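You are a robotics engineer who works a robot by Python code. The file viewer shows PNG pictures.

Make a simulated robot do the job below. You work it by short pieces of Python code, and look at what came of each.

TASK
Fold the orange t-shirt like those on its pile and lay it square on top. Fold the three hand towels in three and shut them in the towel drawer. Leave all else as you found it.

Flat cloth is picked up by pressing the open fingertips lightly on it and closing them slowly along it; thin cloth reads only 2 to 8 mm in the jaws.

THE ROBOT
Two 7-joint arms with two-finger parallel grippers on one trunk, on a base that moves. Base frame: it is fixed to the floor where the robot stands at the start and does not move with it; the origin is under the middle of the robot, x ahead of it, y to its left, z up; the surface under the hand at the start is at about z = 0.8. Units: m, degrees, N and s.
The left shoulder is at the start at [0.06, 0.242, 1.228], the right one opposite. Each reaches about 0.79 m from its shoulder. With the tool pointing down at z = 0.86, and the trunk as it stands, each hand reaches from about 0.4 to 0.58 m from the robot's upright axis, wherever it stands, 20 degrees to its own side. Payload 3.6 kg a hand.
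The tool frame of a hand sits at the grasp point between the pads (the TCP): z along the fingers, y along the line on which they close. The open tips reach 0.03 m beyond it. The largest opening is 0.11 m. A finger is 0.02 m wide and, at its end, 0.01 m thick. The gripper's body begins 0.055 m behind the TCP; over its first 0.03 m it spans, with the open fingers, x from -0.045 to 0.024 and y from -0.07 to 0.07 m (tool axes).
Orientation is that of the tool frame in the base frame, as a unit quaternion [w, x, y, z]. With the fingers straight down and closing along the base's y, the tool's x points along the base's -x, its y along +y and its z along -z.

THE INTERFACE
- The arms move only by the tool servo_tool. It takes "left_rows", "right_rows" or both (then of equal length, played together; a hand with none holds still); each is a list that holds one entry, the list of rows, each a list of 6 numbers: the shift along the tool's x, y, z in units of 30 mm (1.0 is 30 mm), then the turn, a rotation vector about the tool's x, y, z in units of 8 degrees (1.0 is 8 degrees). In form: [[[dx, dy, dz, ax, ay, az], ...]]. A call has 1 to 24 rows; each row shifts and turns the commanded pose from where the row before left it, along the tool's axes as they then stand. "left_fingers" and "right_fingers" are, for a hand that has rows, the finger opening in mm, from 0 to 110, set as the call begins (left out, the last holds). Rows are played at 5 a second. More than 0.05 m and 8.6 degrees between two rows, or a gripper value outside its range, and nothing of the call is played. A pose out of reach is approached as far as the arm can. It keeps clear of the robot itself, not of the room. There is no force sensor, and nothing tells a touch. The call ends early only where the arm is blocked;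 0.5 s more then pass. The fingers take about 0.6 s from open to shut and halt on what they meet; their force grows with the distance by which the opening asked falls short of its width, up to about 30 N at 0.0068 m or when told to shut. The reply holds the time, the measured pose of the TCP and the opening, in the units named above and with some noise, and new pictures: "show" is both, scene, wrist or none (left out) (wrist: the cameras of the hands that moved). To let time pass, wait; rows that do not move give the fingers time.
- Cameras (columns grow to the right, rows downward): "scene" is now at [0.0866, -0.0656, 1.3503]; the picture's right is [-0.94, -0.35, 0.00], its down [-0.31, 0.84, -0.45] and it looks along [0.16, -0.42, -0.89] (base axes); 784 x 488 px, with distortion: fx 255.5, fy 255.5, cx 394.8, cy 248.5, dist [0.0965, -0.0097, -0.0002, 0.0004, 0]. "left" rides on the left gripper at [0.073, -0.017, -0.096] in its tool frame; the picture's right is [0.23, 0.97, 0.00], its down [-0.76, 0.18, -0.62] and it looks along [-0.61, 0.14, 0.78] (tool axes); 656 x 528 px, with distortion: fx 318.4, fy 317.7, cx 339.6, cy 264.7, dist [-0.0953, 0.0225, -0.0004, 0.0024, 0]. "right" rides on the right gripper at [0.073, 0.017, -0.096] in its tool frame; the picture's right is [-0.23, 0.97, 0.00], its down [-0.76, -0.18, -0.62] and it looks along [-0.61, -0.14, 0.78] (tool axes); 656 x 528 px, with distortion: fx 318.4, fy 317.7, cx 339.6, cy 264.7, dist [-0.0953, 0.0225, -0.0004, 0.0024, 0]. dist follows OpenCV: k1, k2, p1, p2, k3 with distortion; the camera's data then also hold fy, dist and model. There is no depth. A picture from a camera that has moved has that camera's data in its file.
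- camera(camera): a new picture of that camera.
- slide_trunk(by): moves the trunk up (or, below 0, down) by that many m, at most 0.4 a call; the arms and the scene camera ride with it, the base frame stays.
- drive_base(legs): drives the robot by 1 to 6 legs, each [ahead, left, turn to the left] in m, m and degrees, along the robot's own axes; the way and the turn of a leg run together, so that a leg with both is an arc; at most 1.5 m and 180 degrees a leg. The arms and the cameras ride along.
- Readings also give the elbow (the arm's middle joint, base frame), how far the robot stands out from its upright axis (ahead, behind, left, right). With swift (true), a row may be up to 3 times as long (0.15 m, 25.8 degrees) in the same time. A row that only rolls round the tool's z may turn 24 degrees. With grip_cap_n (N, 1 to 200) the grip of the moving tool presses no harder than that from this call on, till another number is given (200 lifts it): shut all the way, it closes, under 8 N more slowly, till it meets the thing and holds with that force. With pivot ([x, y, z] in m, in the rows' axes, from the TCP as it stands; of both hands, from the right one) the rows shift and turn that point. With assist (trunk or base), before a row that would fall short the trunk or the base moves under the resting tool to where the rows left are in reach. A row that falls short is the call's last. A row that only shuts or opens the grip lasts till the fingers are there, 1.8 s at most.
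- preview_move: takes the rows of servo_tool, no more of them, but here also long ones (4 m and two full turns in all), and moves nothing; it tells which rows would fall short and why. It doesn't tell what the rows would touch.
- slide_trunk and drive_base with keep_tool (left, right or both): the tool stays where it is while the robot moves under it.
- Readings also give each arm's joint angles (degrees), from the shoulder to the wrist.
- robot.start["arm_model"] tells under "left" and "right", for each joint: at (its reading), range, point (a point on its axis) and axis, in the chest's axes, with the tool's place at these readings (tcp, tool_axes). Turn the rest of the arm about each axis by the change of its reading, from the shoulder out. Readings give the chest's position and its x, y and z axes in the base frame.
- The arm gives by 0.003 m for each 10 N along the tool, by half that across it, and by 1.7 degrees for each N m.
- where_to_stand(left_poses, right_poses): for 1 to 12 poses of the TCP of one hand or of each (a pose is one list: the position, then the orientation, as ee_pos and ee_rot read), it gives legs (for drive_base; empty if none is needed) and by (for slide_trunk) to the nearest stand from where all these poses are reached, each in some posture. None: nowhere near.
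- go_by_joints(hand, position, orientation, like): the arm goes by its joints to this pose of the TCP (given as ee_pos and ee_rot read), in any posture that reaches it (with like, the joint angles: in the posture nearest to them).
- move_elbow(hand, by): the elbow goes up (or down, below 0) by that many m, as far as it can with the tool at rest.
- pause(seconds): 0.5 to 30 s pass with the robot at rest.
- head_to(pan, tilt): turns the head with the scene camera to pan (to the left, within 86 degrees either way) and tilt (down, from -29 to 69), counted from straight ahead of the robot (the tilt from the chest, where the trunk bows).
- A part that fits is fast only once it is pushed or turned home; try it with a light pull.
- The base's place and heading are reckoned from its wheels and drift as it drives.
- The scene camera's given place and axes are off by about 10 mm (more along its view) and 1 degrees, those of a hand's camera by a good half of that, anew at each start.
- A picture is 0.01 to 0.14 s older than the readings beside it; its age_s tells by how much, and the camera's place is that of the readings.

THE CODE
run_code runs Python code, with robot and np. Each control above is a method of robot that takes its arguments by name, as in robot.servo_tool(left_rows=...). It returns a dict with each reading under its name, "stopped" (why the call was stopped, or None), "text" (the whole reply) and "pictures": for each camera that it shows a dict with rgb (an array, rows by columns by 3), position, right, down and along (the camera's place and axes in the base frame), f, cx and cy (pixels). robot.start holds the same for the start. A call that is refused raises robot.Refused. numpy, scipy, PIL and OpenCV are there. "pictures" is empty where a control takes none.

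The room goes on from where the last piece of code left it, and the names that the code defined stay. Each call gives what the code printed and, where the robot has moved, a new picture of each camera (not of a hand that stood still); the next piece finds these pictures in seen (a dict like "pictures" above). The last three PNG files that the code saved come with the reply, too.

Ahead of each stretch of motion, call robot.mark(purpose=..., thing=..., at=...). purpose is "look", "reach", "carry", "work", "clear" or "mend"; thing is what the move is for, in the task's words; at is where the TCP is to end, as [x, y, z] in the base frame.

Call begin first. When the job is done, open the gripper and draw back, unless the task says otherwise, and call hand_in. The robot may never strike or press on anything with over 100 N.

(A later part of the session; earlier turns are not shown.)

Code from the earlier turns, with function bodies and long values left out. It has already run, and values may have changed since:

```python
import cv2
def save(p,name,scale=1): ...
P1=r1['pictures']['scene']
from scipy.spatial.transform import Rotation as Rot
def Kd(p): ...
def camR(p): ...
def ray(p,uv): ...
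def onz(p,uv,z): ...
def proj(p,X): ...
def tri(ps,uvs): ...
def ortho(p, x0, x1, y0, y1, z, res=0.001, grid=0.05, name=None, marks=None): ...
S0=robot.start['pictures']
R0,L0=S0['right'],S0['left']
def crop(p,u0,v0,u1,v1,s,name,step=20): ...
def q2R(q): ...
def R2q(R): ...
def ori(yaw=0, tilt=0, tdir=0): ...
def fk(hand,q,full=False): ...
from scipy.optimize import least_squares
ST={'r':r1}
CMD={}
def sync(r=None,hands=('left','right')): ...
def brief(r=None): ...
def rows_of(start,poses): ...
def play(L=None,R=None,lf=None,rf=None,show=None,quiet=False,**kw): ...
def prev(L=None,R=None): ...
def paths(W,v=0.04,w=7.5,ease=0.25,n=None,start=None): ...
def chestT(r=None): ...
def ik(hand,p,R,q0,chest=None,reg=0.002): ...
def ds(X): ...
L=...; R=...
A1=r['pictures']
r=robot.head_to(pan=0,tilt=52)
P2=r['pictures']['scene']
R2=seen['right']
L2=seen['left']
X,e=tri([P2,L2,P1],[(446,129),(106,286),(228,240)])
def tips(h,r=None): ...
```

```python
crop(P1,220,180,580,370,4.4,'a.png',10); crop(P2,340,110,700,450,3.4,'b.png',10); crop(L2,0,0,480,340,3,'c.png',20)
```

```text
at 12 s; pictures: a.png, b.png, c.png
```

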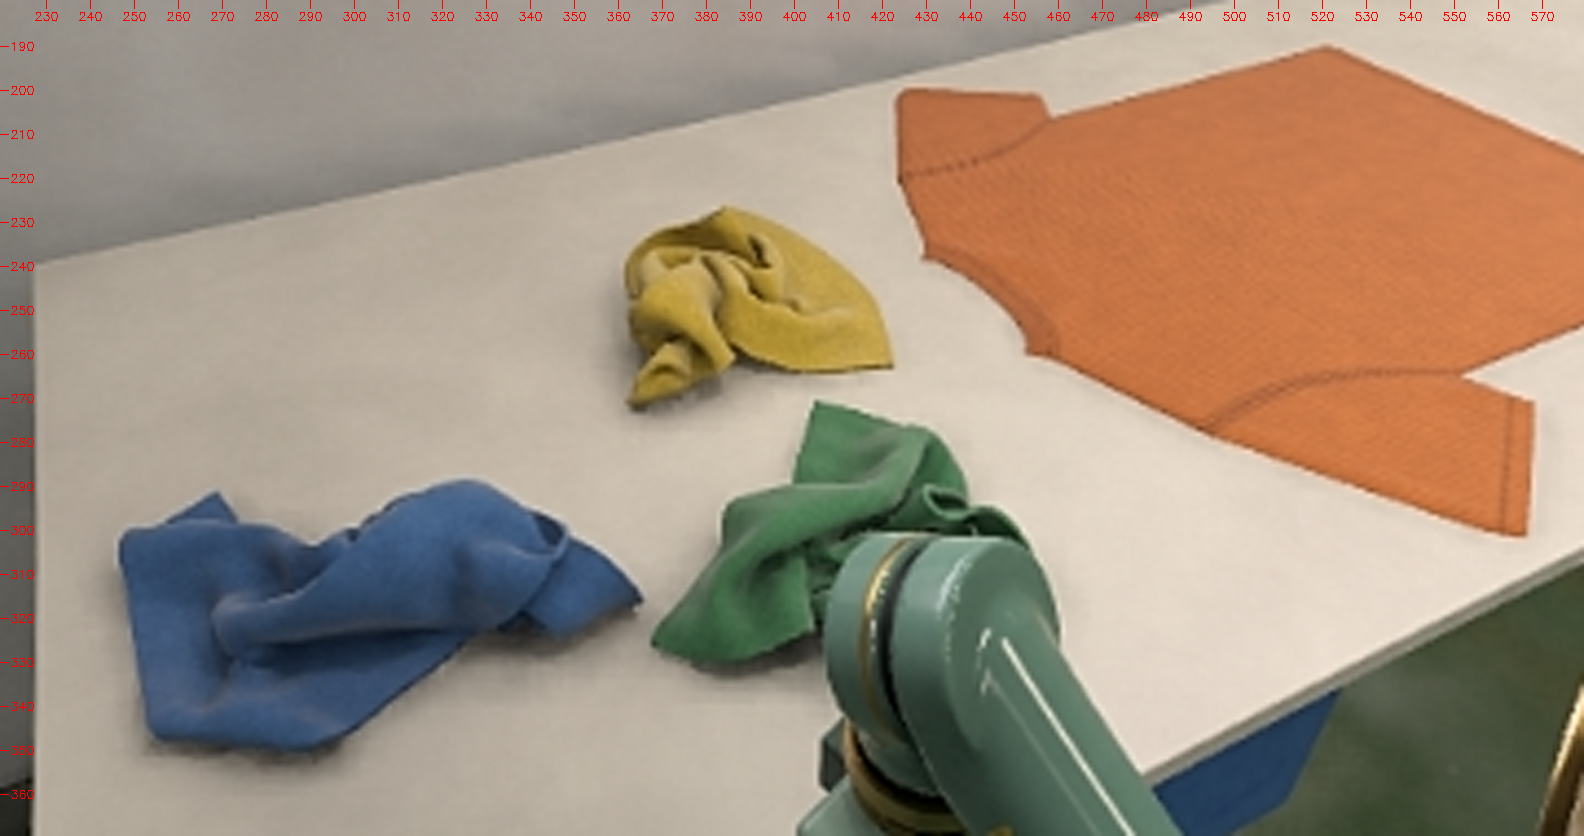

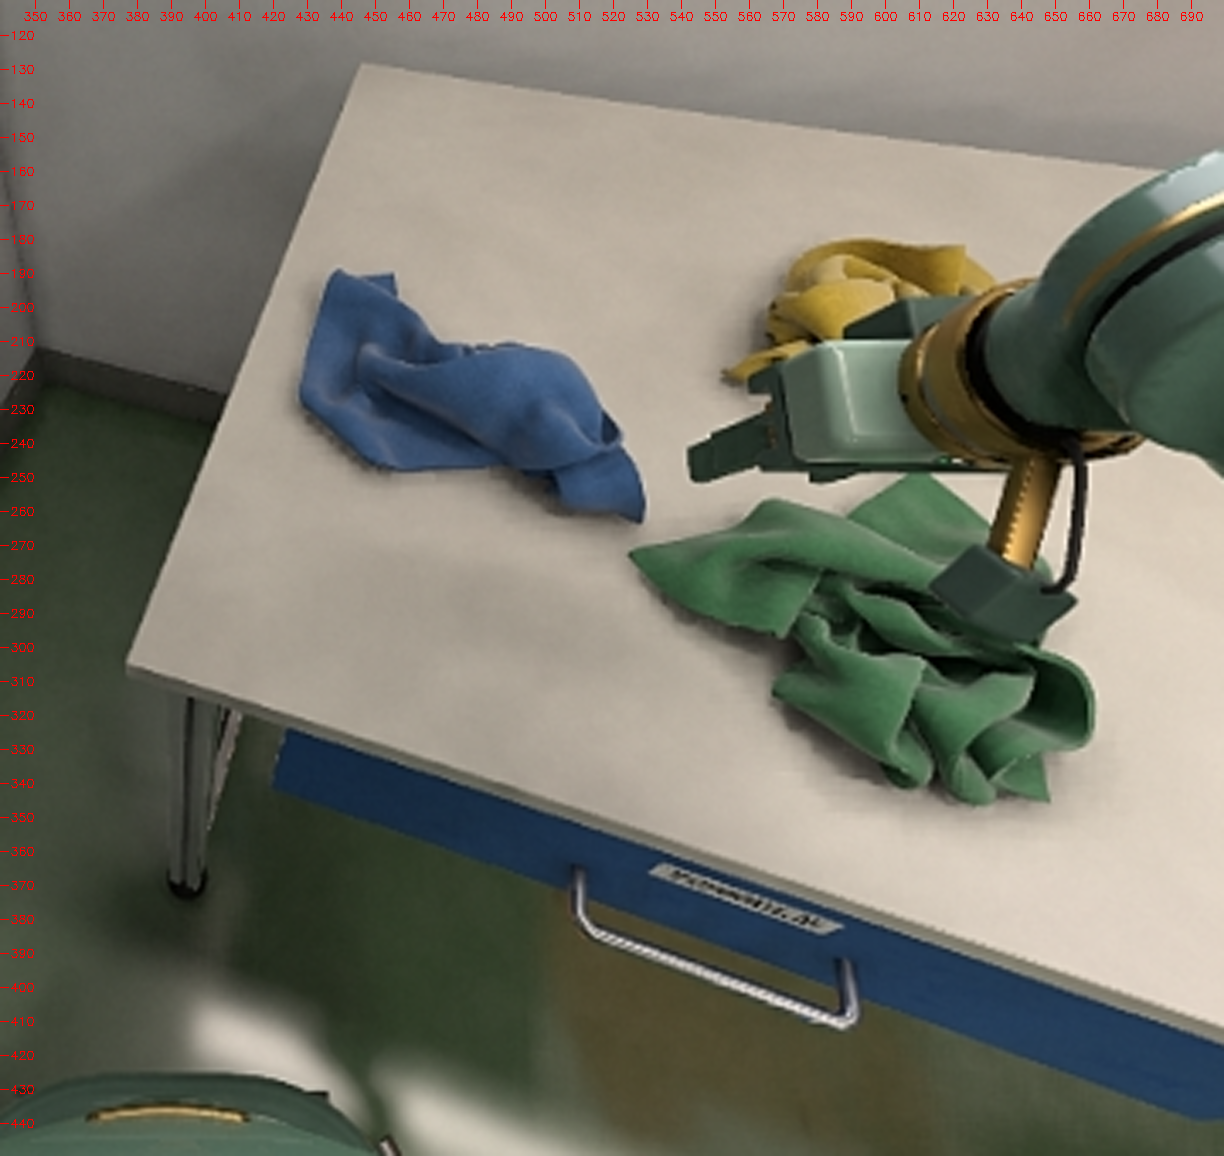

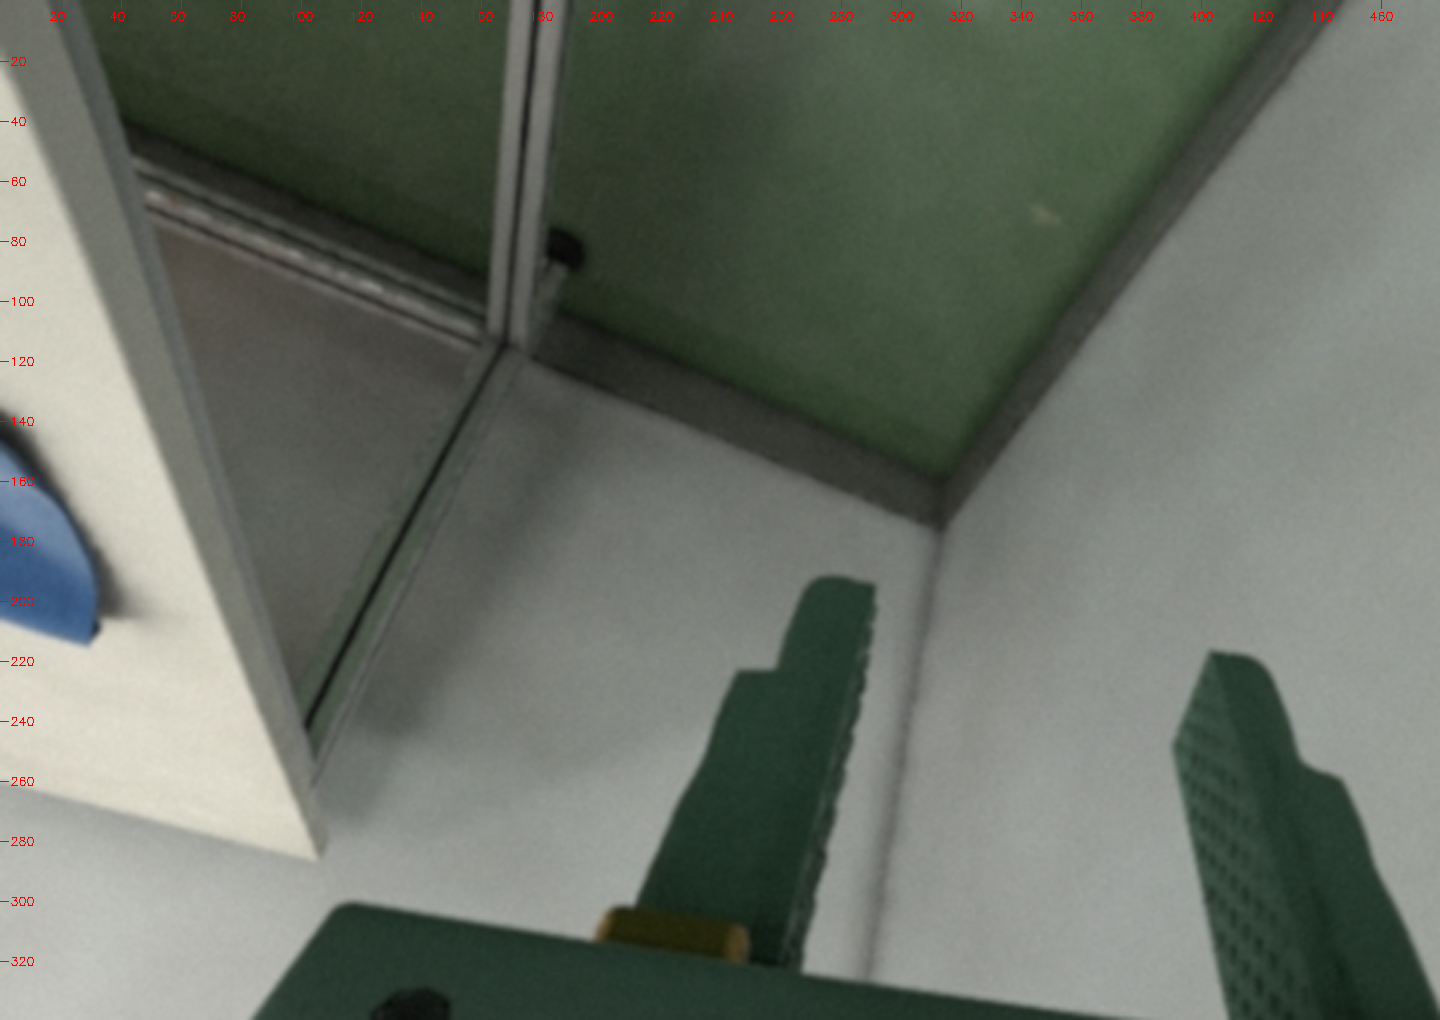

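```python
VIEWS={}; OBS=[]; TOBS=[]; ONT={}
def view(name,p,cam): VIEWS[name]=(p,cam)
def obs(vn,s,u0,v0,sig=0.8,**pts):
    for k,(x,y) in pts.items(): OBS.append((vn,k,np.array([x/s+u0-0.5,y/s+v0-0.5]),sig))
for n,p,c in [('S0',S0['scene'],'scene'),('P1',P1,'scene'),('P2',P2,'scene'),('R0',R0,'right'),('L0',L0,'left'),('RA',A1['right'],'right'),('R2',R2,'right'),('L2',L2,'left')]: view(n,p,c)
obs('RA',2.4,0,0,gt=(779,320),bt=(750,385),gf=(352,566),yn=(200,576),gb=(473,207),cf=(137,681),yf=(421,793))
obs('R2',2.4,0,0,gt=(760,202),bt=(732,273),gf=(327,487),yn=(172,498),gb=(437,48),cf=(116,623),yf=(404,746),BL=(1020,757))
obs('S0',3.2,0,0,gt=(902,639),bt=(884,611),gf=(958,409),yn=(1015,361),yf=(790,227),cf=(1002,248),cn=(1117,319),bf=(421,637),fa=(1073,55))
obs('P1',4.4,220,180,gt=(650,645),bt=(644,601),gf=(815,400),yn=(894,368),yf=(727,206),cf=(923,257),cn=(1025,353),bf=(218,491),fa=(1050,118),BL=(34,264),gb=(812,631))
obs('P1',5,280,320,lll=(686,413),dbl=(183,823))
obs('P2',3.4,340,110,gt=(627,554),bt=(643,523),gb=(783,638),yf=(964,245),bf=(395,273),BL=(361,63),FL=(126,663),sk=(37,347),lll=(648,875),llr=(829,934),lul=(662,864),lur=(845,925),hl=(578,870),hr=(845,962),dbl=(273,788))
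obs('P2',2,0,0,spot=(673,552))
obs('L2',3,0,0,BL=(319,861),sk=(942,532),spot=(1045,214),bf=(89,646))
obs('R0',2,0,0,llr=(384,318),lll=(683,339),lur=(354,350),lul=(686,375),hr=(340,278),hl=(764,314))
obs('L0',2,0,0,FL=(796,621),dbl=(521,259),spot=(795,526))
ONT=dict(FL=0,BL=0,cf=0.003,cn=0.003,fa=0.002,gf=0.004,yn=0.005,gt=0.004)
def tobs(vn,r,h,loc,s,u0,v0,xy,sig):
    X=np.array(r[h+'_ee_pos'])+q2R(r[h+'_ee_rot']).apply(loc)
    TOBS.append((vn,X,np.array([xy[0]/s+u0-0.5,xy[1]/s+v0-0.5]),sig))
rr=ST['r']; r0=robot.start
for vn,r_,h,o,s,lst in [('R2',rr,'right',0.0505,2.4,[((1,-1),(659,486)),((-1,-1),(692,577)),((1,1),(968,424))]),
    ('R0',r0,'right',0.11,2,[((1,-1),(418,433)),((-1,-1),(454,502)),((1,1),(960,326)),((-1,1),(957,412))]),
    ('L2',rr,'left',0.0503,3,[((1,-1),(875,584)),((1,1),(1211,651)),((-1,1),(1173,748))]),
    ('L0',r0,'left',0.11,2,[((1,-1),(449,364)),((1,1),(928,458)),((-1,1),(891,521))])]:
    for (sx,sy),xy in lst: tobs(vn,r_,h,[sx*0.0095,sy*o/2,0.03],s,0,0,xy,2.0)
tobs('P2',rr,'left',[-0.0095,-0.033,0.029],7,120,180,(904,430),2); tobs('P2',rr,'left',[0.0095,-0.033,0.029],7,120,180,(896,500),2)
tobs('P2',rr,'right',[-0.0095,0.033,0.029],7,510,180,(224,432),2); tobs('P2',rr,'right',[0.0095,0.033,0.029],7,510,180,(236,502),2)
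CAL={c:np.zeros(6) for c in ('scene','left','right')}
def corr(p,e,dt=None):
    Rm=camR(p).T; U,_,Vt=np.linalg.svd(Rm); Rm=U@Vt
    q=dict(p); q['position']=np.array(p['position'])+Rm@e[:3]+(0 if dt is None else dt)
    Rn=Rm@Rot.from_rotvec(e[3:]).as_matrix(); q['right'],q['down'],q['along']=Rn.T
    return q
def BA():
    names=sorted({o[1] for o in OBS}); X0=[]
    for k in names:
        oo=[o for o in OBS if o[1]==k]
        X=tri([corr(VIEWS[o[0]][0],CAL[VIEWS[o[0]][1]]) for o in oo],[o[2] for o in oo])[0] if k not in ONT else onz(VIEWS[oo[0][0]][0],oo[0][2],0.79)[0]
        X0.append(X)
    vs=list(VIEWS); cams=['scene','left','right']
    x0=np.r_[np.concatenate([CAL[c] for c in cams]),0.79,np.zeros(3*len(vs)),np.ravel(X0)]
    def f(x,det=False):
        E={c:x[6*i:6*i+6] for i,c in enumerate(cams)}; zt=x[18]; D=x[19:19+3*len(vs)].reshape(-1,3); X=dict(zip(names,x[19+3*len(vs):].reshape(-1,3)))
        V={v:corr(VIEWS[v][0],E[VIEWS[v][1]],D[i]) for i,v in enumerate(vs)}
        V0={v:corr(VIEWS[v][0],E[VIEWS[v][1]]) for i,v in enumerate(vs)}
        res=[(proj(V[v],X[k])[0]-uv)/s for v,k,uv,s in OBS]
        res2=[(proj(V0[v],P)[0]-uv)/s for v,P,uv,s in TOBS]
        if det: return E,zt,dict(zip(vs,D)),X,res,res2
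        pr=[E['scene']/np.r_[0.008,0.008,0.015,[0.017]*3],E['left']/np.r_[0.005,0.005,0.008,[0.01]*3],E['right']/np.r_[0.005,0.005,0.008,[0.01]*3]]
        pr+=[D[i]/(0.0007 if VIEWS[v][1]=='scene' else 0.0025) for i,v in enumerate(vs)]
        pr+=[np.array([(X[k][2]-zt-dz)/0.0015]) for k,dz in ONT.items()]
        return np.concatenate(res+res2+pr)
    s=least_squares(f,x0,loss='soft_l1',x_scale=0.01)
    E,zt,D,X,res,res2=f(s.x,True)
    cov=np.linalg.pinv(s.jac.T@s.jac); sd=np.sqrt(np.diag(cov))
    for i,c in enumerate(cams): CAL[c]=E[c]; print(c,(E[c][:3]*1000).round(1),np.degrees(E[c][3:]).round(2),'sd',(sd[6*i:6*i+3]*1000).round(1),np.degrees(sd[6*i+3:6*i+6]).round(2))
    print('zt',zt,sd[18]); print({k:(v*1000).round(1).tolist() for k,v in D.items()})
    print('big',[(o[0],o[1],(r*o[3]).round(1).tolist()) for o,r in zip(OBS,res) if np.abs(r).max()>1.5])
    print('tips',[(o[0],(r*o[3]).round(1).tolist()) for o,r in zip(TOBS,res2)])
    return X,zt
XX,zt=BA()
for k,v in XX.items(): print(k,v.round(4),ds(v))
```

```text
scene [ 0.2  3.4 -3.7] [-1.36  0.52 -0.56] sd [2.4 2.7 1.7] [0.25 0.19 0.13]
left [-1.9 -2.6 -2.4] [-0.2  -0.32  0.68] sd [0.9 0.9 1.4] [0.28 0.26 0.29]
right [-1.8  2.9 15.2] [ 0.55  0.46 -1.04] sd [0.8 0.8 0.9] [0.31 0.27 0.21]
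zt 0.7961668353276066 0.003185085681435273
{'S0': [0.0, 0.1, -0.0], 'P1': [0.0, -0.4, 0.2], 'P2': [0.0, 0.2, -0.1], 'R0': [0.5, 0.5, -0.3], 'L0': [-2.5, -0.8, 1.1], 'RA': [2.3, 1.4, -0.3], 'R2': [-0.6, -0.6, -1.0], 'L2': [-0.4, -0.3, -0.5]}
big [('RA', 'cf', [1.3, 0.1]), ('P1', 'bf', [-0.2, -1.3]), ('L2', 'bf', [-0.1, -9.1])]
tips [('R2', [0.5, -0.5]), ('R2', [0.8, 0.3]), ('R2', [-1.6, 0.7]), ('R0', [-0.8, -0.9]), ('R0', [-0.3, 0.7]), ('R0', [0.6, -0.7]), ('R0', [0.1, 0.8]), ('L2', [1.2, 0.7]), ('L2', [-0.4, -0.1]), ('L2', [-0.6, 0.6]), ('L0', [-0.0, 0.2]), ('L0', [-1.0, -0.3]), ('L0', [0.9, -0.8]), ('P2', [-0.8, 1.7]), ('P2', [-0.9, 1.8]), ('P2', [1.7, 0.1]), ('P2', [1.1, -0.1])]
BL [ 1.1875 -0.2179  0.7965] [[1.197, 0.16, 0.797]]
FL [0.3976 0.0358 0.7957] [[0.367, 0.157, 0.796]]
bf [ 0.8415 -0.2147  0.7727] [[0.867, 0.056, 0.773]]
bt [ 0.5135 -0.3519  0.8053] [[0.597, -0.176, 0.805]]
cf [ 0.6413 -0.7981  0.7991] [[0.857, -0.561, 0.799]]
cn [ 0.4928 -0.7475  0.7992] [[0.7, -0.559, 0.799]]
dbl [ 0.369  -0.0788  0.6223] [[0.375, 0.039, 0.622]]
fa [ 0.7217 -1.1301  0.7982] [[1.036, -0.852, 0.798]]
gb [ 0.4142 -0.4032  0.8215] [[0.519, -0.255, 0.822]]
gf [ 0.5746 -0.5766  0.8002] [[0.725, -0.371, 0.8]]
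gt [ 0.4915 -0.3355  0.8003] [[0.571, -0.167, 0.8]]
hl [ 0.2988 -0.2873  0.6867] [[0.373, -0.181, 0.687]]
hr [ 0.2485 -0.4421  0.6868] [[0.373, -0.344, 0.687]]
lll [ 0.2885 -0.3167  0.7227] [[0.372, -0.212, 0.723]]
llr [ 0.2517 -0.3963  0.7522] [[0.362, -0.299, 0.752]]
lul [ 0.2901 -0.316   0.7479] [[0.374, -0.211, 0.748]]
lur [ 0.2594 -0.4125  0.748 ] [[0.374, -0.312, 0.748]]
sk [1.4294 0.296  0.0651] [[1.268, 0.723, 0.065]]
spot [0.9432 0.3409 0.0041] [[0.792, 0.616, 0.004]]
yf [ 0.7736 -0.672   0.852 ] [[0.943, -0.4, 0.852]]
yn [ 0.5555 -0.6528  0.8012] [[0.73, -0.449, 0.801]]
at 12 s; pictures: none, as the robot has not moved
```

```python
OBS=[o for o in OBS if not (o[1]=='llr' or (o[0]=='L2' and o[1]=='bf'))]
XX,zt=BA()
def cam(p,c='scene'): return corr(p,CAL[c])
P1c,P2c=cam(P1),cam(P2)
e=np.r_[onz(P1c,[(306,456.5),(397,401.5),(481,355.5),(600,294.5),(758.5,217.5)],zt),onz(P2c,[(376.6,304.5),(699.5,417)],zt)]
print(e.round(3)); k=np.polyfit(e[:,1],e[:,0],1); print(np.degrees(np.arctan(k[0])),(e[:,0]-np.polyval(k,e[:,1])).round(4))
TF={'o':np.array([XX['FL'][0],XX['FL'][1],0]),'h':-np.degrees(np.arctan(k[0]))}
def W(x,y,z=None):
    a=np.radians(TF['h']); return TF['o']+np.array([x*np.cos(a)-y*np.sin(a),x*np.sin(a)+y*np.cos(a),zt if z is None else z])
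def T(X):
    X=np.array(X,float); a=np.radians(TF['h']); d=X-TF['o']
    return np.stack([d[...,0]*np.cos(a)+d[...,1]*np.sin(a),-d[...,0]*np.sin(a)+d[...,1]*np.cos(a),d[...,2]],-1)
def O(yaw=0,tilt=0,tdir=0): return ori(yaw+TF['h'],tilt,tdir+TF['h'])
def top(p,x0,x1,y0,y1,z=None,res=0.001,grid=0.05,name='o.png',marks=None):
    q=dict(p); a=Rot.from_euler('z',-TF['h'],degrees=True)
    q['position']=T(p['position'])
    for k in ('right','down','along'): q[k]=a.apply(np.array(p[k],float))
    return ortho(q,x0,x1,y0,y1,zt if z is None else z,res,grid,name,marks)
def px(p,uv,z=None): return T(onz(p,uv,zt if z is None else z)).round(4)
top(P1c,-0.1,0.9,-2.1,0.1,res=0.0014,grid=0.1)
print(px(P1c,[(521,189.5),(625.5,234.5),(551.5,264.8),(458,206.3),(492,277.5),(423.3,219.5),(566,301.3),(568,270.5),(423.5,199.7),(455.5,200.5),(452.5,259.7),(429.3,237.9),(566,164),(758.5,217.5)]))
```

```text
scene [ 1.   3.9 -3.6] [-1.34  0.48 -0.57] sd [2.5 2.7 1.7] [0.24 0.19 0.12]
left [-2.1 -2.5 -2.4] [-0.18 -0.23  0.47] sd [0.9 0.8 1.4] [0.27 0.26 0.25]
right [-1.9  2.8 15.2] [ 0.5   0.51 -1.01] sd [0.8 0.8 0.9] [0.3  0.27 0.21]
zt 0.7960419169493427 0.0031799494794326937
{'S0': [-0.0, 0.1, -0.0], 'P1': [0.0, -0.3, 0.2], 'P2': [-0.0, 0.2, -0.1], 'R0': [0.2, 0.7, -0.5], 'L0': [-2.7, -1.4, 1.2], 'RA': [2.0, 1.4, -0.5], 'R2': [-0.9, -0.6, -1.2], 'L2': [0.5, 0.3, 0.4]}
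big [('RA', 'cf', [1.3, 0.1])]
tips [('R2', [0.5, -0.4]), ('R2', [0.8, 0.3]), ('R2', [-1.6, 0.7]), ('R0', [-0.8, -0.8]), ('R0', [-0.3, 0.7]), ('R0', [0.6, -0.7]), ('R0', [0.0, 0.7]), ('L2', [1.4, 0.4]), ('L2', [-0.3, -0.0]), ('L2', [-0.7, 0.6]), ('L0', [0.1, -0.5]), ('L0', [-1.1, -0.0]), ('L0', [0.8, -0.5]), ('P2', [-0.9, 1.5]), ('P2', [-1.1, 1.6]), ('P2', [1.7, -0.1]), ('P2', [1.1, -0.2])]
[[ 0.358 -0.082  0.796]
 [ 0.302 -0.26   0.796]
 [ 0.229 -0.483  0.796]
 [ 0.087 -0.929  0.796]
 [-0.217 -1.897  0.796]
 [ 0.399  0.035  0.796]
 [ 0.205 -0.539  0.796]]
17.636846417341676 [ 0.0005  0.0012 -0.0007 -0.0009  0.0026  0.0045 -0.0072]
[[ 0.6653 -1.4479  0.796 ]
 [ 0.1558 -1.4392  0.796 ]
 [ 0.1531 -1.0131  0.796 ]
 [ 0.6634 -1.0112  0.796 ]
 [ 0.1943 -0.7785  0.796 ]
 [ 0.6299 -0.7837  0.796 ]
 [ 0.0213 -0.8971  0.796 ]
 [ 0.1089 -1.0345  0.796 ]
 [ 0.8053 -0.8969  0.796 ]
 [ 0.7217 -1.0413  0.796 ]
 [ 0.3304 -0.7196  0.796 ]
 [ 0.4897 -0.7236  0.796 ]
 [ 0.8223 -2.0321  0.796 ]
 [-0.     -2.0284  0.796 ]]
at 12 s; pictures: o.png
```

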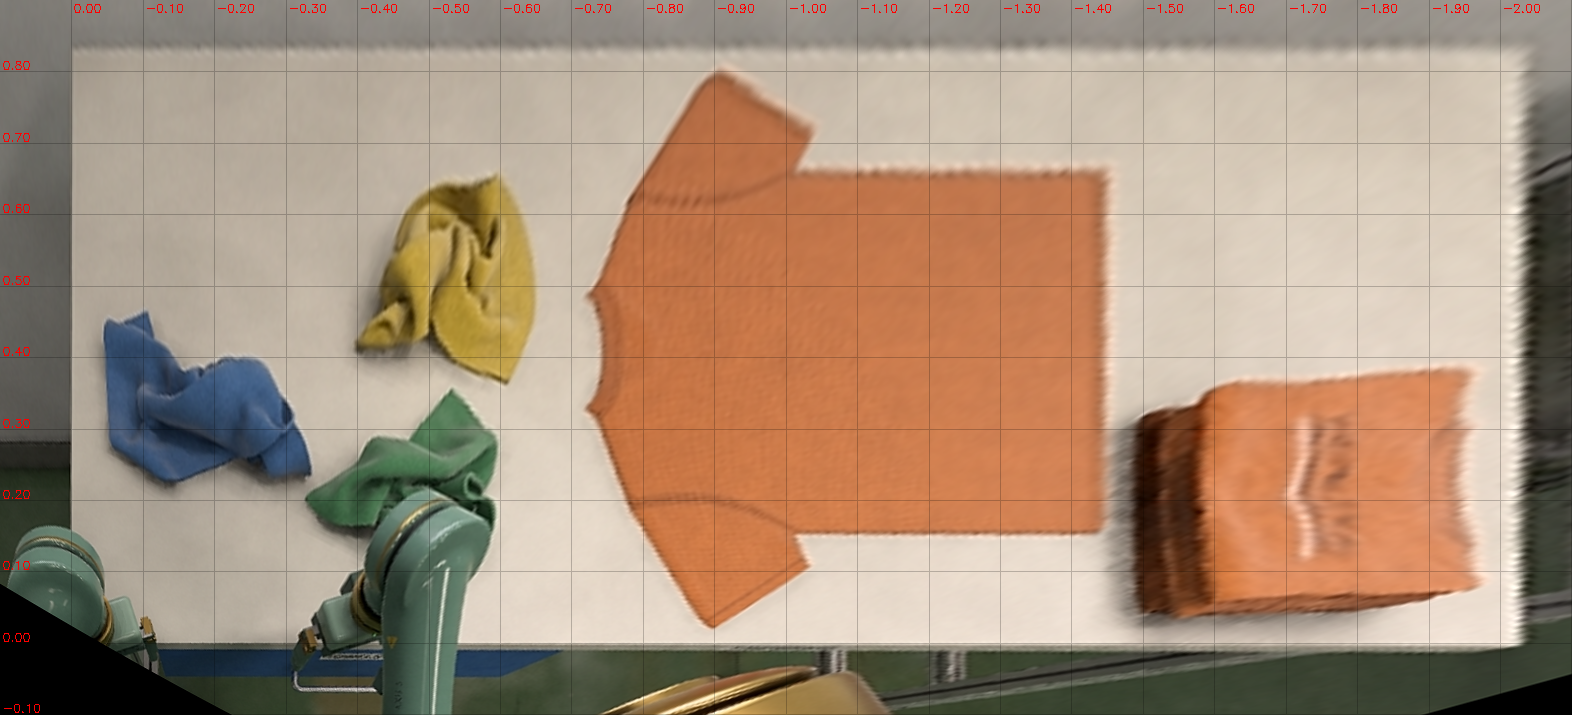

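```python
def base_T(r=None):
    x,y,h=(r or ST['r'])['robot x, y, heading']; p=T([x,y,0]); return p[0],p[1],h-TF['h']
def drive(legs,**kw):
    r=robot.drive_base(legs=legs,**kw); ST['r']=r; sync(r); brief(r); print('base in table frame',np.round(base_T(r),4)); return r
bx,by,bh=base_T(); print(bx,by,bh)
l1=[0.0,-0.1,-bh]
a=np.radians(bh/2); bx1=bx+0.1*np.sin(a); by1=by-0.1*np.cos(a)
l2=[-0.255-bx1,-1.11-by1,0]
print(l1,l2)
robot.mark(purpose="reach",thing="orange t-shirt",at=W(0.17,-1.43,1.0).tolist())
r=drive([l1,l2]); P3=cam(r['pictures']['scene'])
top(P3,-0.1,0.9,-2.1,-0.5,res=0.001,grid=0.05)
```

```text
-0.36662600155771896 -0.15405307642347155 17.736846417341678
[0.0, -0.1, np.float64(-17.736846417341678)] [np.float64(0.09620941361748775), np.float64(-0.8571424256208124), 0]
t=18.4 stopped=None
 left p=[0.3139, -0.773, 1.0006] err_mm=[0.0, 0.0, 0.0] ang=0.0 open=0.0503 q=[46.1, 68.6, -45.4, 133.5, 86.6, -102.2, 88.2] elbow=[0.1339, -0.482, 1.1379]
 right p=[0.1374, -1.3675, 0.9997] err_mm=[0.0, 0.0, 0.0] ang=0.0 open=0.0505 q=[24.1, 52.9, -13.9, 130.4, 90.4, -122.0, 81.5] elbow=[-0.1838, -1.441, 1.0509]
 base=[-0.1774, -0.9318, -17.6] chest=[-0.1381, -0.9451, 1.2292] out=[0.45, 0.29, 0.6, 0.56]
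base in table frame [-0.2548 -1.096   0.0368]
at 18 s; pictures: scene, right, left, o.png
```

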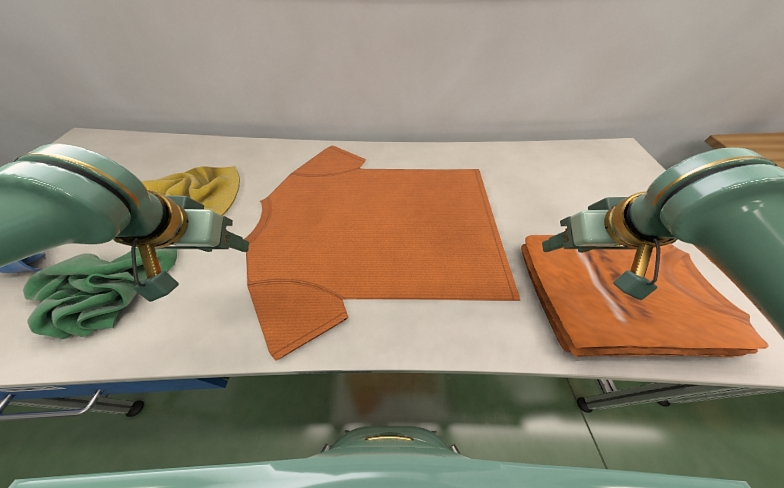

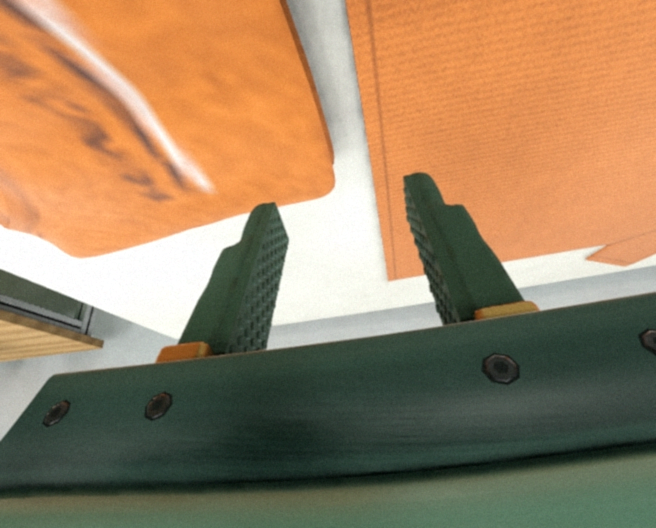

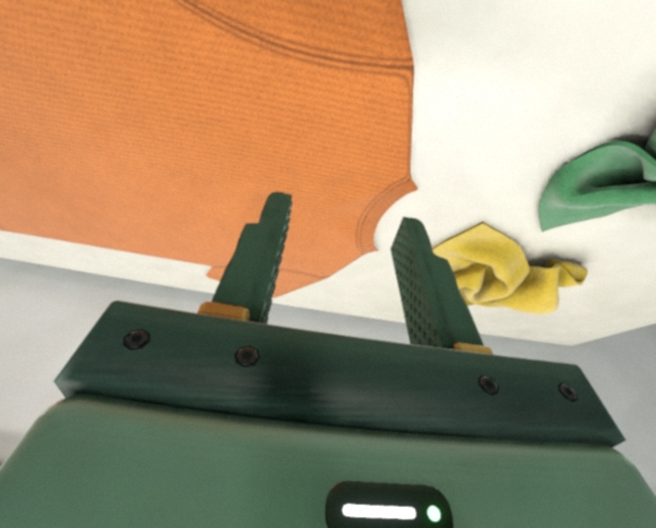

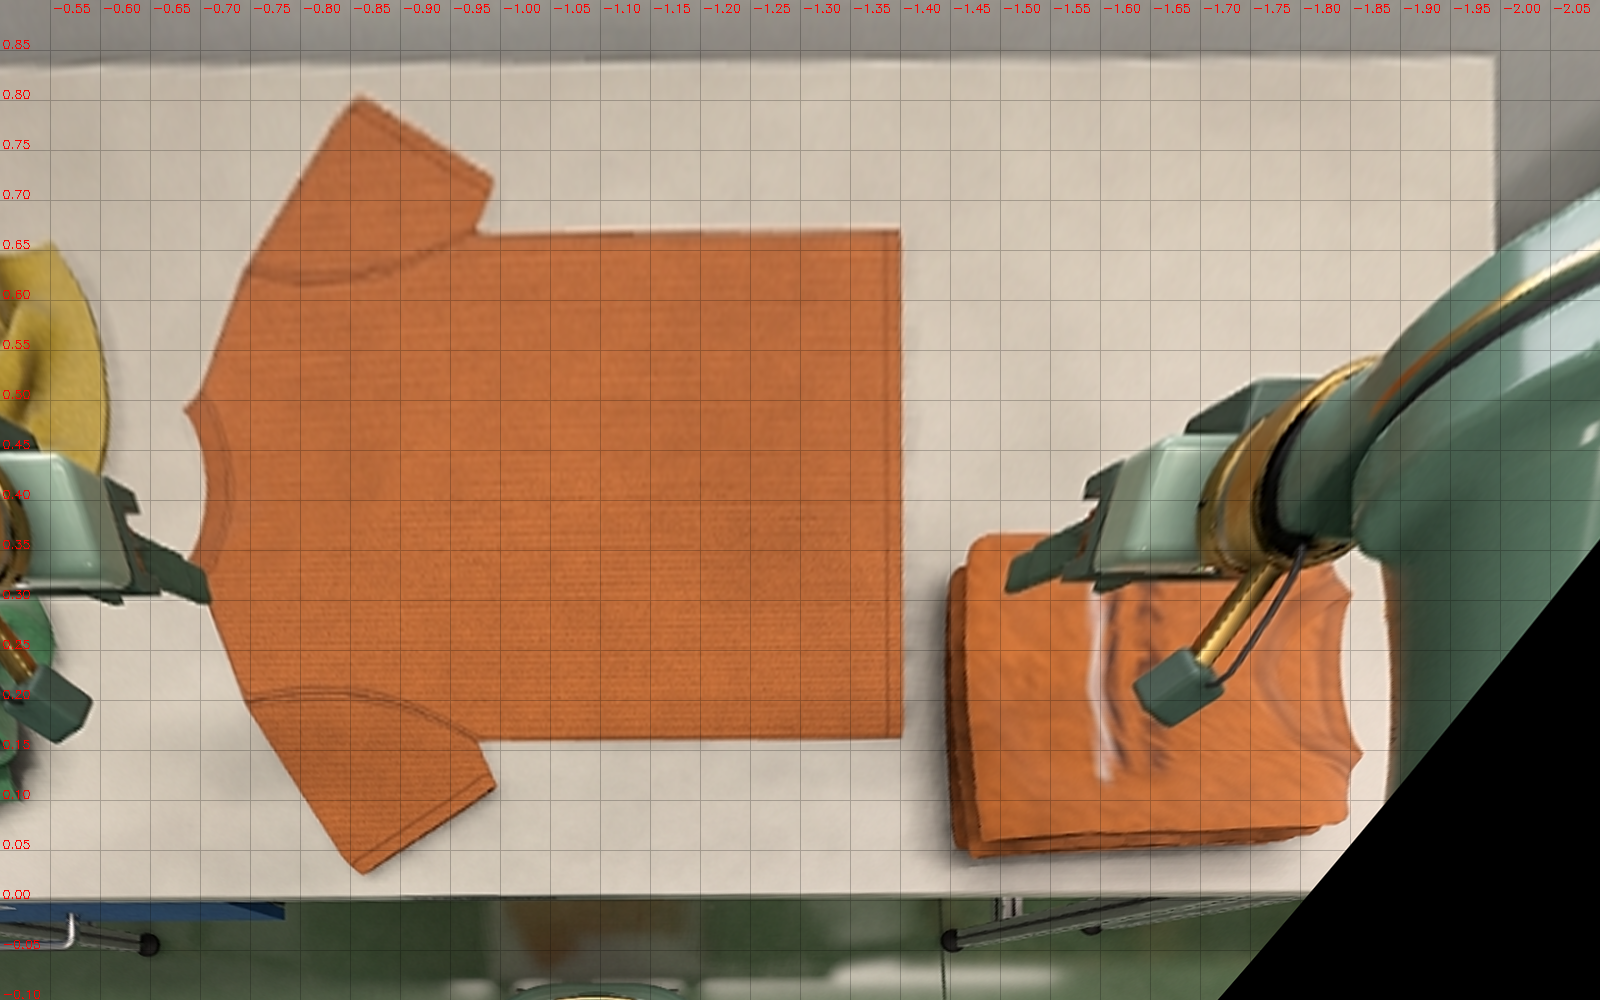

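```python
R3=cam(seen['right'],'right'); L3=cam(seen['left'],'left')
crop(P3,500,215,784,385,5.5,'a.png',10); crop(R3,0,0,656,400,2.4,'b.png',20); crop(P3,230,130,540,380,4.5,'c.png',10)
```

```text
at 18 s; pictures: a.png, b.png, c.png
```

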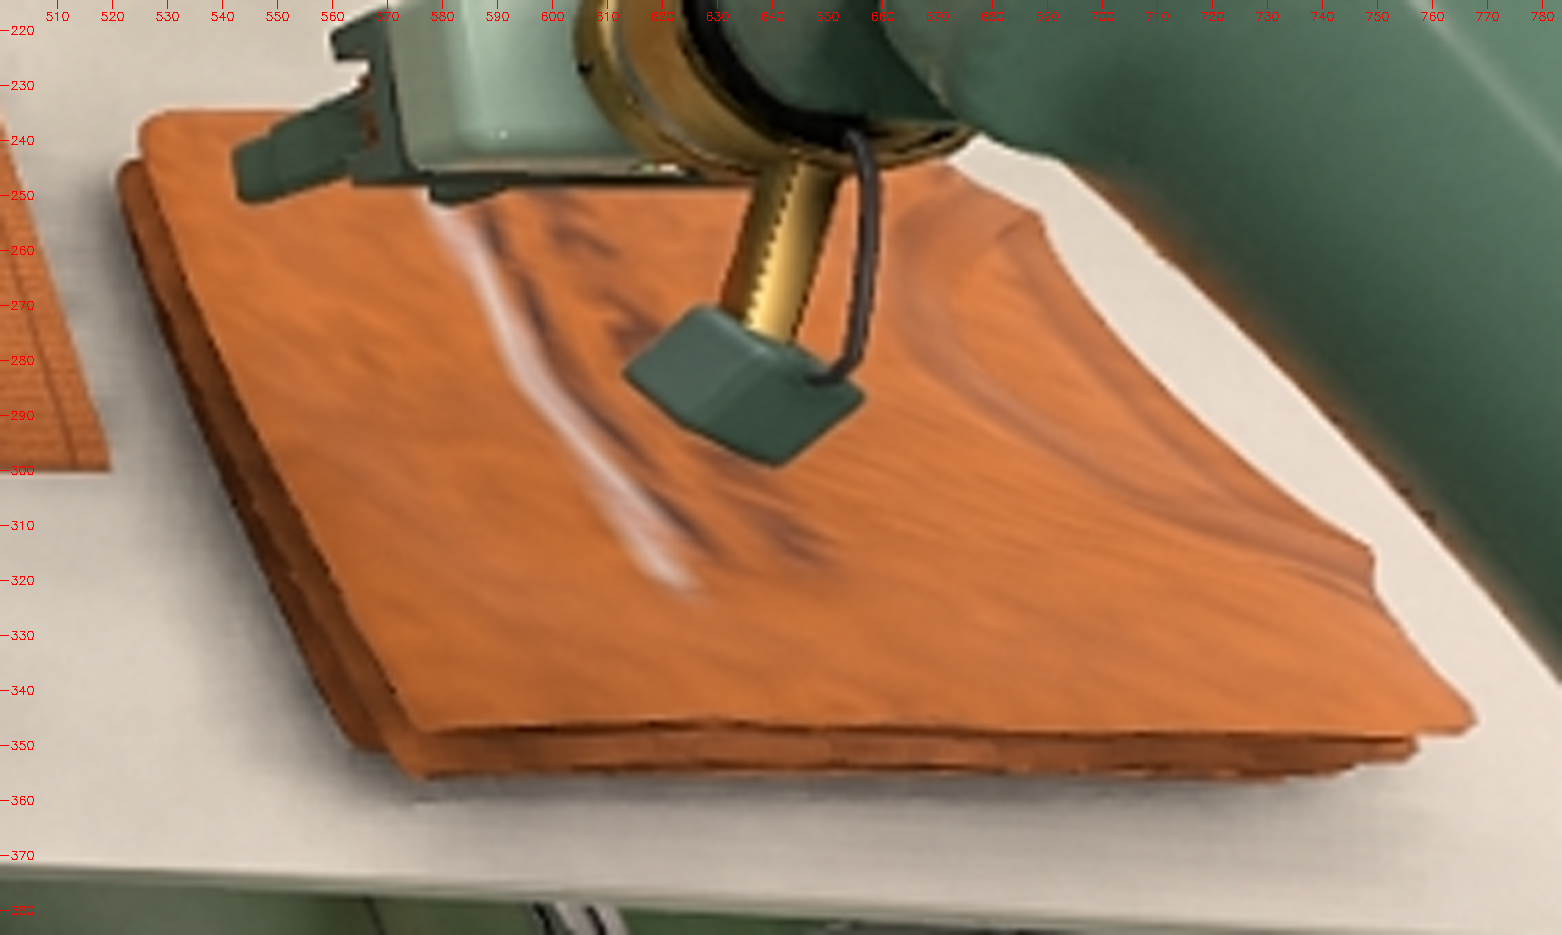

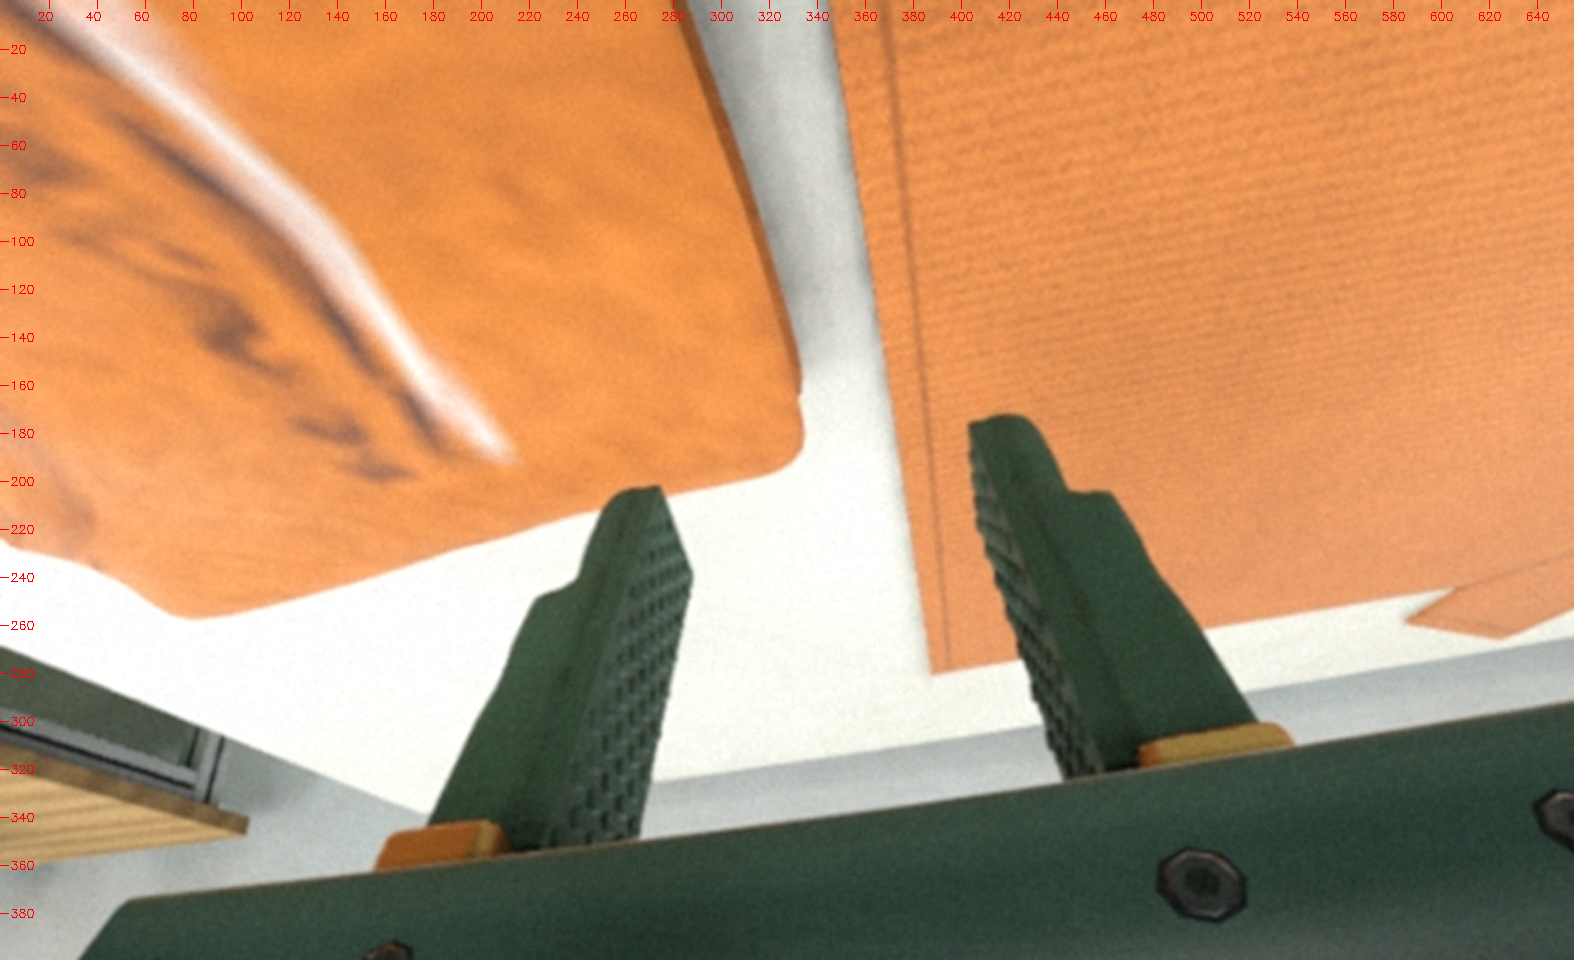

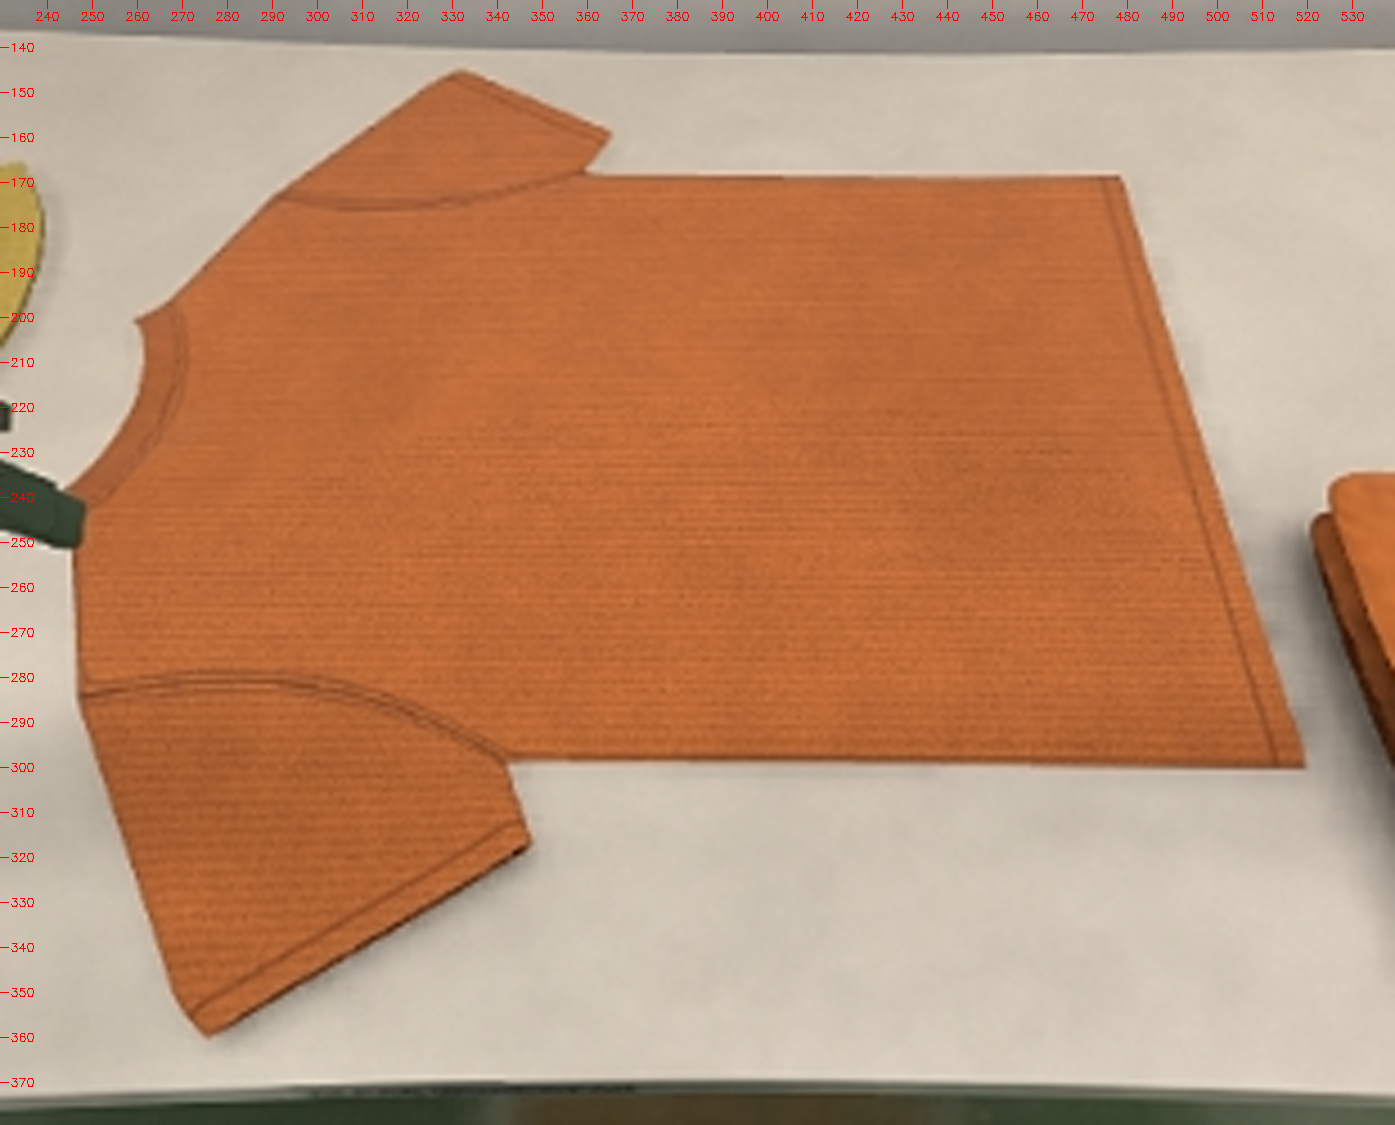

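```python
def edge_pts(p,seg,n=25,half=0.03,z=None,sign=1):
    """strongest bright-to-dark step across a table-frame segment; sign=+1: bright lies to the left of the segment direction"""
    z=zt if z is None else z
    g=cv2.cvtColor(p['rgb'],cv2.COLOR_RGB2GRAY).astype(np.float32)
    a,b=np.array(seg[0],float),np.array(seg[1],float); d=(b-a)/np.linalg.norm(b-a); nn=np.array([-d[1],d[0]])*sign
    out=[]
    for t in np.linspace(0,1,n):
        s=np.arange(-half,half,0.0005); pts=a+(b-a)*t+s[:,None]*nn
        uv=proj(p,np.array([W(x,y,z) for x,y in pts])).astype(np.float32)
        if uv.min()<2 or uv[:,0].max()>g.shape[1]-3 or uv[:,1].max()>g.shape[0]-3: continue
        v=cv2.remap(g,uv[:,0:1],uv[:,1:2],cv2.INTER_LINEAR).ravel()
        hi=np.median(v[-10:]); 
        if hi<120 or v[-25:].std()>6: continue
        i=np.where(v<hi-0.16*hi)[0]
        if len(i)==0: continue
        out.append(pts[i[-1]])
    return np.array(out)
def refit(p,y0,y1,yfix=None,half=0.03):
    e=edge_pts(p,[(0,y0),(0,y1)],n=40,half=half) if y0>y1 else edge_pts(p,[(0,y1),(0,y0)],n=40,half=half)
    for _ in range(3):
        k=np.polyfit(e[:,1],e[:,0],1); rs=e[:,0]-np.polyval(k,e[:,1]); keep=np.abs(rs)<max(0.0015,2*rs.std()); e=e[keep]
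    ym=e[:,1].mean(); print('edge n',len(e),'x at mid %.4f'%np.polyval(k,ym),'angle %.2f'%np.degrees(np.arctan(k[0])),'rms %.4f'%rs.std())
    pm=W(np.polyval(k,ym),ym,0); TF['h']-=np.degrees(np.arctan(k[0])); TF['o']=TF['o']+(pm-W(0,ym,0))
    if yfix is not None:
        uv,yt=yfix; dy=px(p,uv)[0,1]-yt; TF['o']=W(0,dy,0); print('y shift',dy)
    print('base in table frame',np.round(base_T(),4))
refit(P3,-0.5,-1.7,yfix=((634.5,138),-2.03))
print(px(P3,[(74,128),(634.5,138)]))
z_=lambda x,y,s,u0,v0:(x/s+u0-0.5,y/s+v0-0.5)
for n,a,b in [('pile far-left',z_(148,117,5.5,500,215),z_(797,465,2.4,0,0)),('collar far',z_(1040,213,5.5,500,215),z_(12,546,2.4,0,0))]:
    X,e=tri([P3,R3],[a,b]); print(n,T(X).round(4),np.round(e,4))
for n,a,b in [('hem far',z_(1122,176,4.5,230,130),z_(931,675,2.4,0,0)),('far sleeve low',z_(612,132,4.5,230,130),z_(1403,622,2.4,0,0))]:
    X,e=tri([P3,R3],[a,b]); print(n,T(X).round(4),np.round(e,4))
X,e=tri([P3,L3],[z_(134,319,4.5,230,130),(376.5,250)]); print('collar',T(X),e)
for z in (0.83,0.84,0.85): print(z,px(P3,[z_(140,112,5.5,500,215),z_(420,731,5.5,500,215),z_(1478,730,5.5,500,215),z_(1371,546,5.5,500,215),z_(1040,213,5.5,500,215)],z).tolist(), px(R3,[z_(188,619,2.4,0,0)],z))
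print('bottom',px(P3,[z_(350,748,5.5,500,215),z_(118,170,5.5,500,215),z_(1285,780,5.5,500,215)],zt+0.008))
SH=dict(zip(['hemN','hemF','pitN','pitF','shN','shF','tipN','lowN','tipF','lowF','colF'],px(P3,[z_(x,y,4.5,230,130) for x,y in [(1305,769),(1122,176),(511,760),(586,174),(79,697),(277,195),(208,1037),(532,845),(461,68),(612,132),(134,319)]],zt+0.002)))
for k,v in SH.items(): print(k,v)
```

```text
edge n 35 x at mid 0.0055 angle -0.26 rms 0.0005
y shift 0.028999999999999915
base in table frame [-0.2605 -1.1238 -0.2251]
[[ 0.8243 -0.0021  0.796 ]
 [ 0.8295 -2.03    0.796 ]]
pile far-left [ 0.3043 -1.4669  0.8576] [0.0008 0.0008]
collar far [ 0.2689 -1.8292  0.8362] [0.0003 0.0003]
hem far [ 0.6518 -1.4281  0.8036] [0.0008 0.0008]
far sleeve low [ 0.7098 -1.0262  0.8002] [0.0008 0.0008]
collar [ 0.4798204  -0.71963408  0.80178923] [np.float64(0.0017094076334331094), np.float64(0.0017094076334331974)]
0.83 [[0.3294, -1.4819, 0.83], [0.0416, -1.4889, 0.83], [0.0579, -1.8281, 0.83], [0.123, -1.8473, 0.83], [0.2731, -1.8375, 0.83]] [[ 0.3563 -1.8241  0.83  ]]
0.84 [[0.3211, -1.4752, 0.84], [0.0386, -1.4821, 0.84], [0.0546, -1.815, 0.84], [0.1185, -1.8339, 0.84], [0.2658, -1.8242, 0.84]] [[ 0.3437 -1.8064  0.84  ]]
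0.85 [[0.3127, -1.4686, 0.85], [0.0357, -1.4753, 0.85], [0.0513, -1.8019, 0.85], [0.114, -1.8204, 0.85], [0.2585, -1.8109, 0.85]] [[ 0.3312 -1.7887  0.85  ]]
bottom [[ 0.0423 -1.4788  0.804 ]
 [ 0.3137 -1.4775  0.804 ]
 [ 0.0462 -1.7873  0.804 ]]
hemN [ 0.1538 -1.4292  0.798 ]
hemF [ 0.6605 -1.4318  0.798 ]
pitN [ 0.1541 -1.0096  0.798 ]
pitF [ 0.6591 -1.0091  0.798 ]
shN [ 0.1926 -0.7762  0.798 ]
shF [ 0.6239 -0.7785  0.798 ]
tipN [ 0.0206 -0.8923  0.798 ]
lowN [ 0.1076 -1.0261  0.798 ]
tipF [ 0.799  -0.8926  0.798 ]
lowF [ 0.7143 -1.026   0.798 ]
colF [ 0.4856 -0.7149  0.798 ]
at 18 s; pictures: none, as the robot has not moved
```

```python
def tip(x,y,h,R):
    """TCP pose whose lowest fingertip edge is h above the table, with the fingertips' middle over (x,y)"""
    zx=R.apply([0,0,1]); xx=R.apply([1,0,0])
    c=W(x,y,zt+h+0.01*abs(xx[2])); return (c-0.03*zx,R)
def tipT(h,meas=True):
    p,R=(np.array(ST['r'][h+'_ee_pos']),q2R(ST['r'][h+'_ee_rot'])) if meas else CMD[h]
    c=T(p+R.apply([0,0,0.03])); c[2]-=zt+0.01*abs(R.apply([1,0,0])[2]); return c.round(4)
gl=(0.052,-0.903); gr=(0.169,-1.398)
L,R=paths({'left':[tip(0.07,-0.89,0.06,O(0,5)),tip(*gl,0.010,O())],'right':[tip(0.17,-1.40,0.07,O(0,5)),tip(*gr,0.010,O())]},ease=0.6)
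print(len(L)); pv=prev(L,R)
if 'every row' in pv['text']:
    robot.mark(purpose="reach",thing="orange t-shirt",at=R[-1][0].tolist())
    r=play(L,R,lf=45,rf=45,show='both'); print(tipT('left'),tipT('right'))
```

```text
9
PREVIEW: every row is in reach
t=20.6 stopped=None
 left p=[0.1871, -0.8151, 0.8361] err_mm=[0.3, -0.8, 0.1] ang=0.2 open=0.0453 q=[34.9, 52.8, -63.3, 126.6, 82.4, -108.4, 100.2] elbow=[0.129, -0.532, 1.0499]
 right p=[0.1502, -1.3218, 0.8359] err_mm=[-0.4, -0.1, -0.1] ang=0.3 open=0.0445 q=[27.9, 36.6, -31.8, 102.7, 86.3, -124.8, 77.3] elbow=[-0.1321, -1.3829, 0.9949]
 base=[-0.1773, -0.9315, -17.6] chest=[-0.1385, -0.9455, 1.2293] out=[0.48, 0.29, 0.54, 0.49]
[ 0.0526 -0.9036  0.01  ] [ 0.1688 -1.3981  0.0098]
at 21 s; pictures: scene, right, left
```

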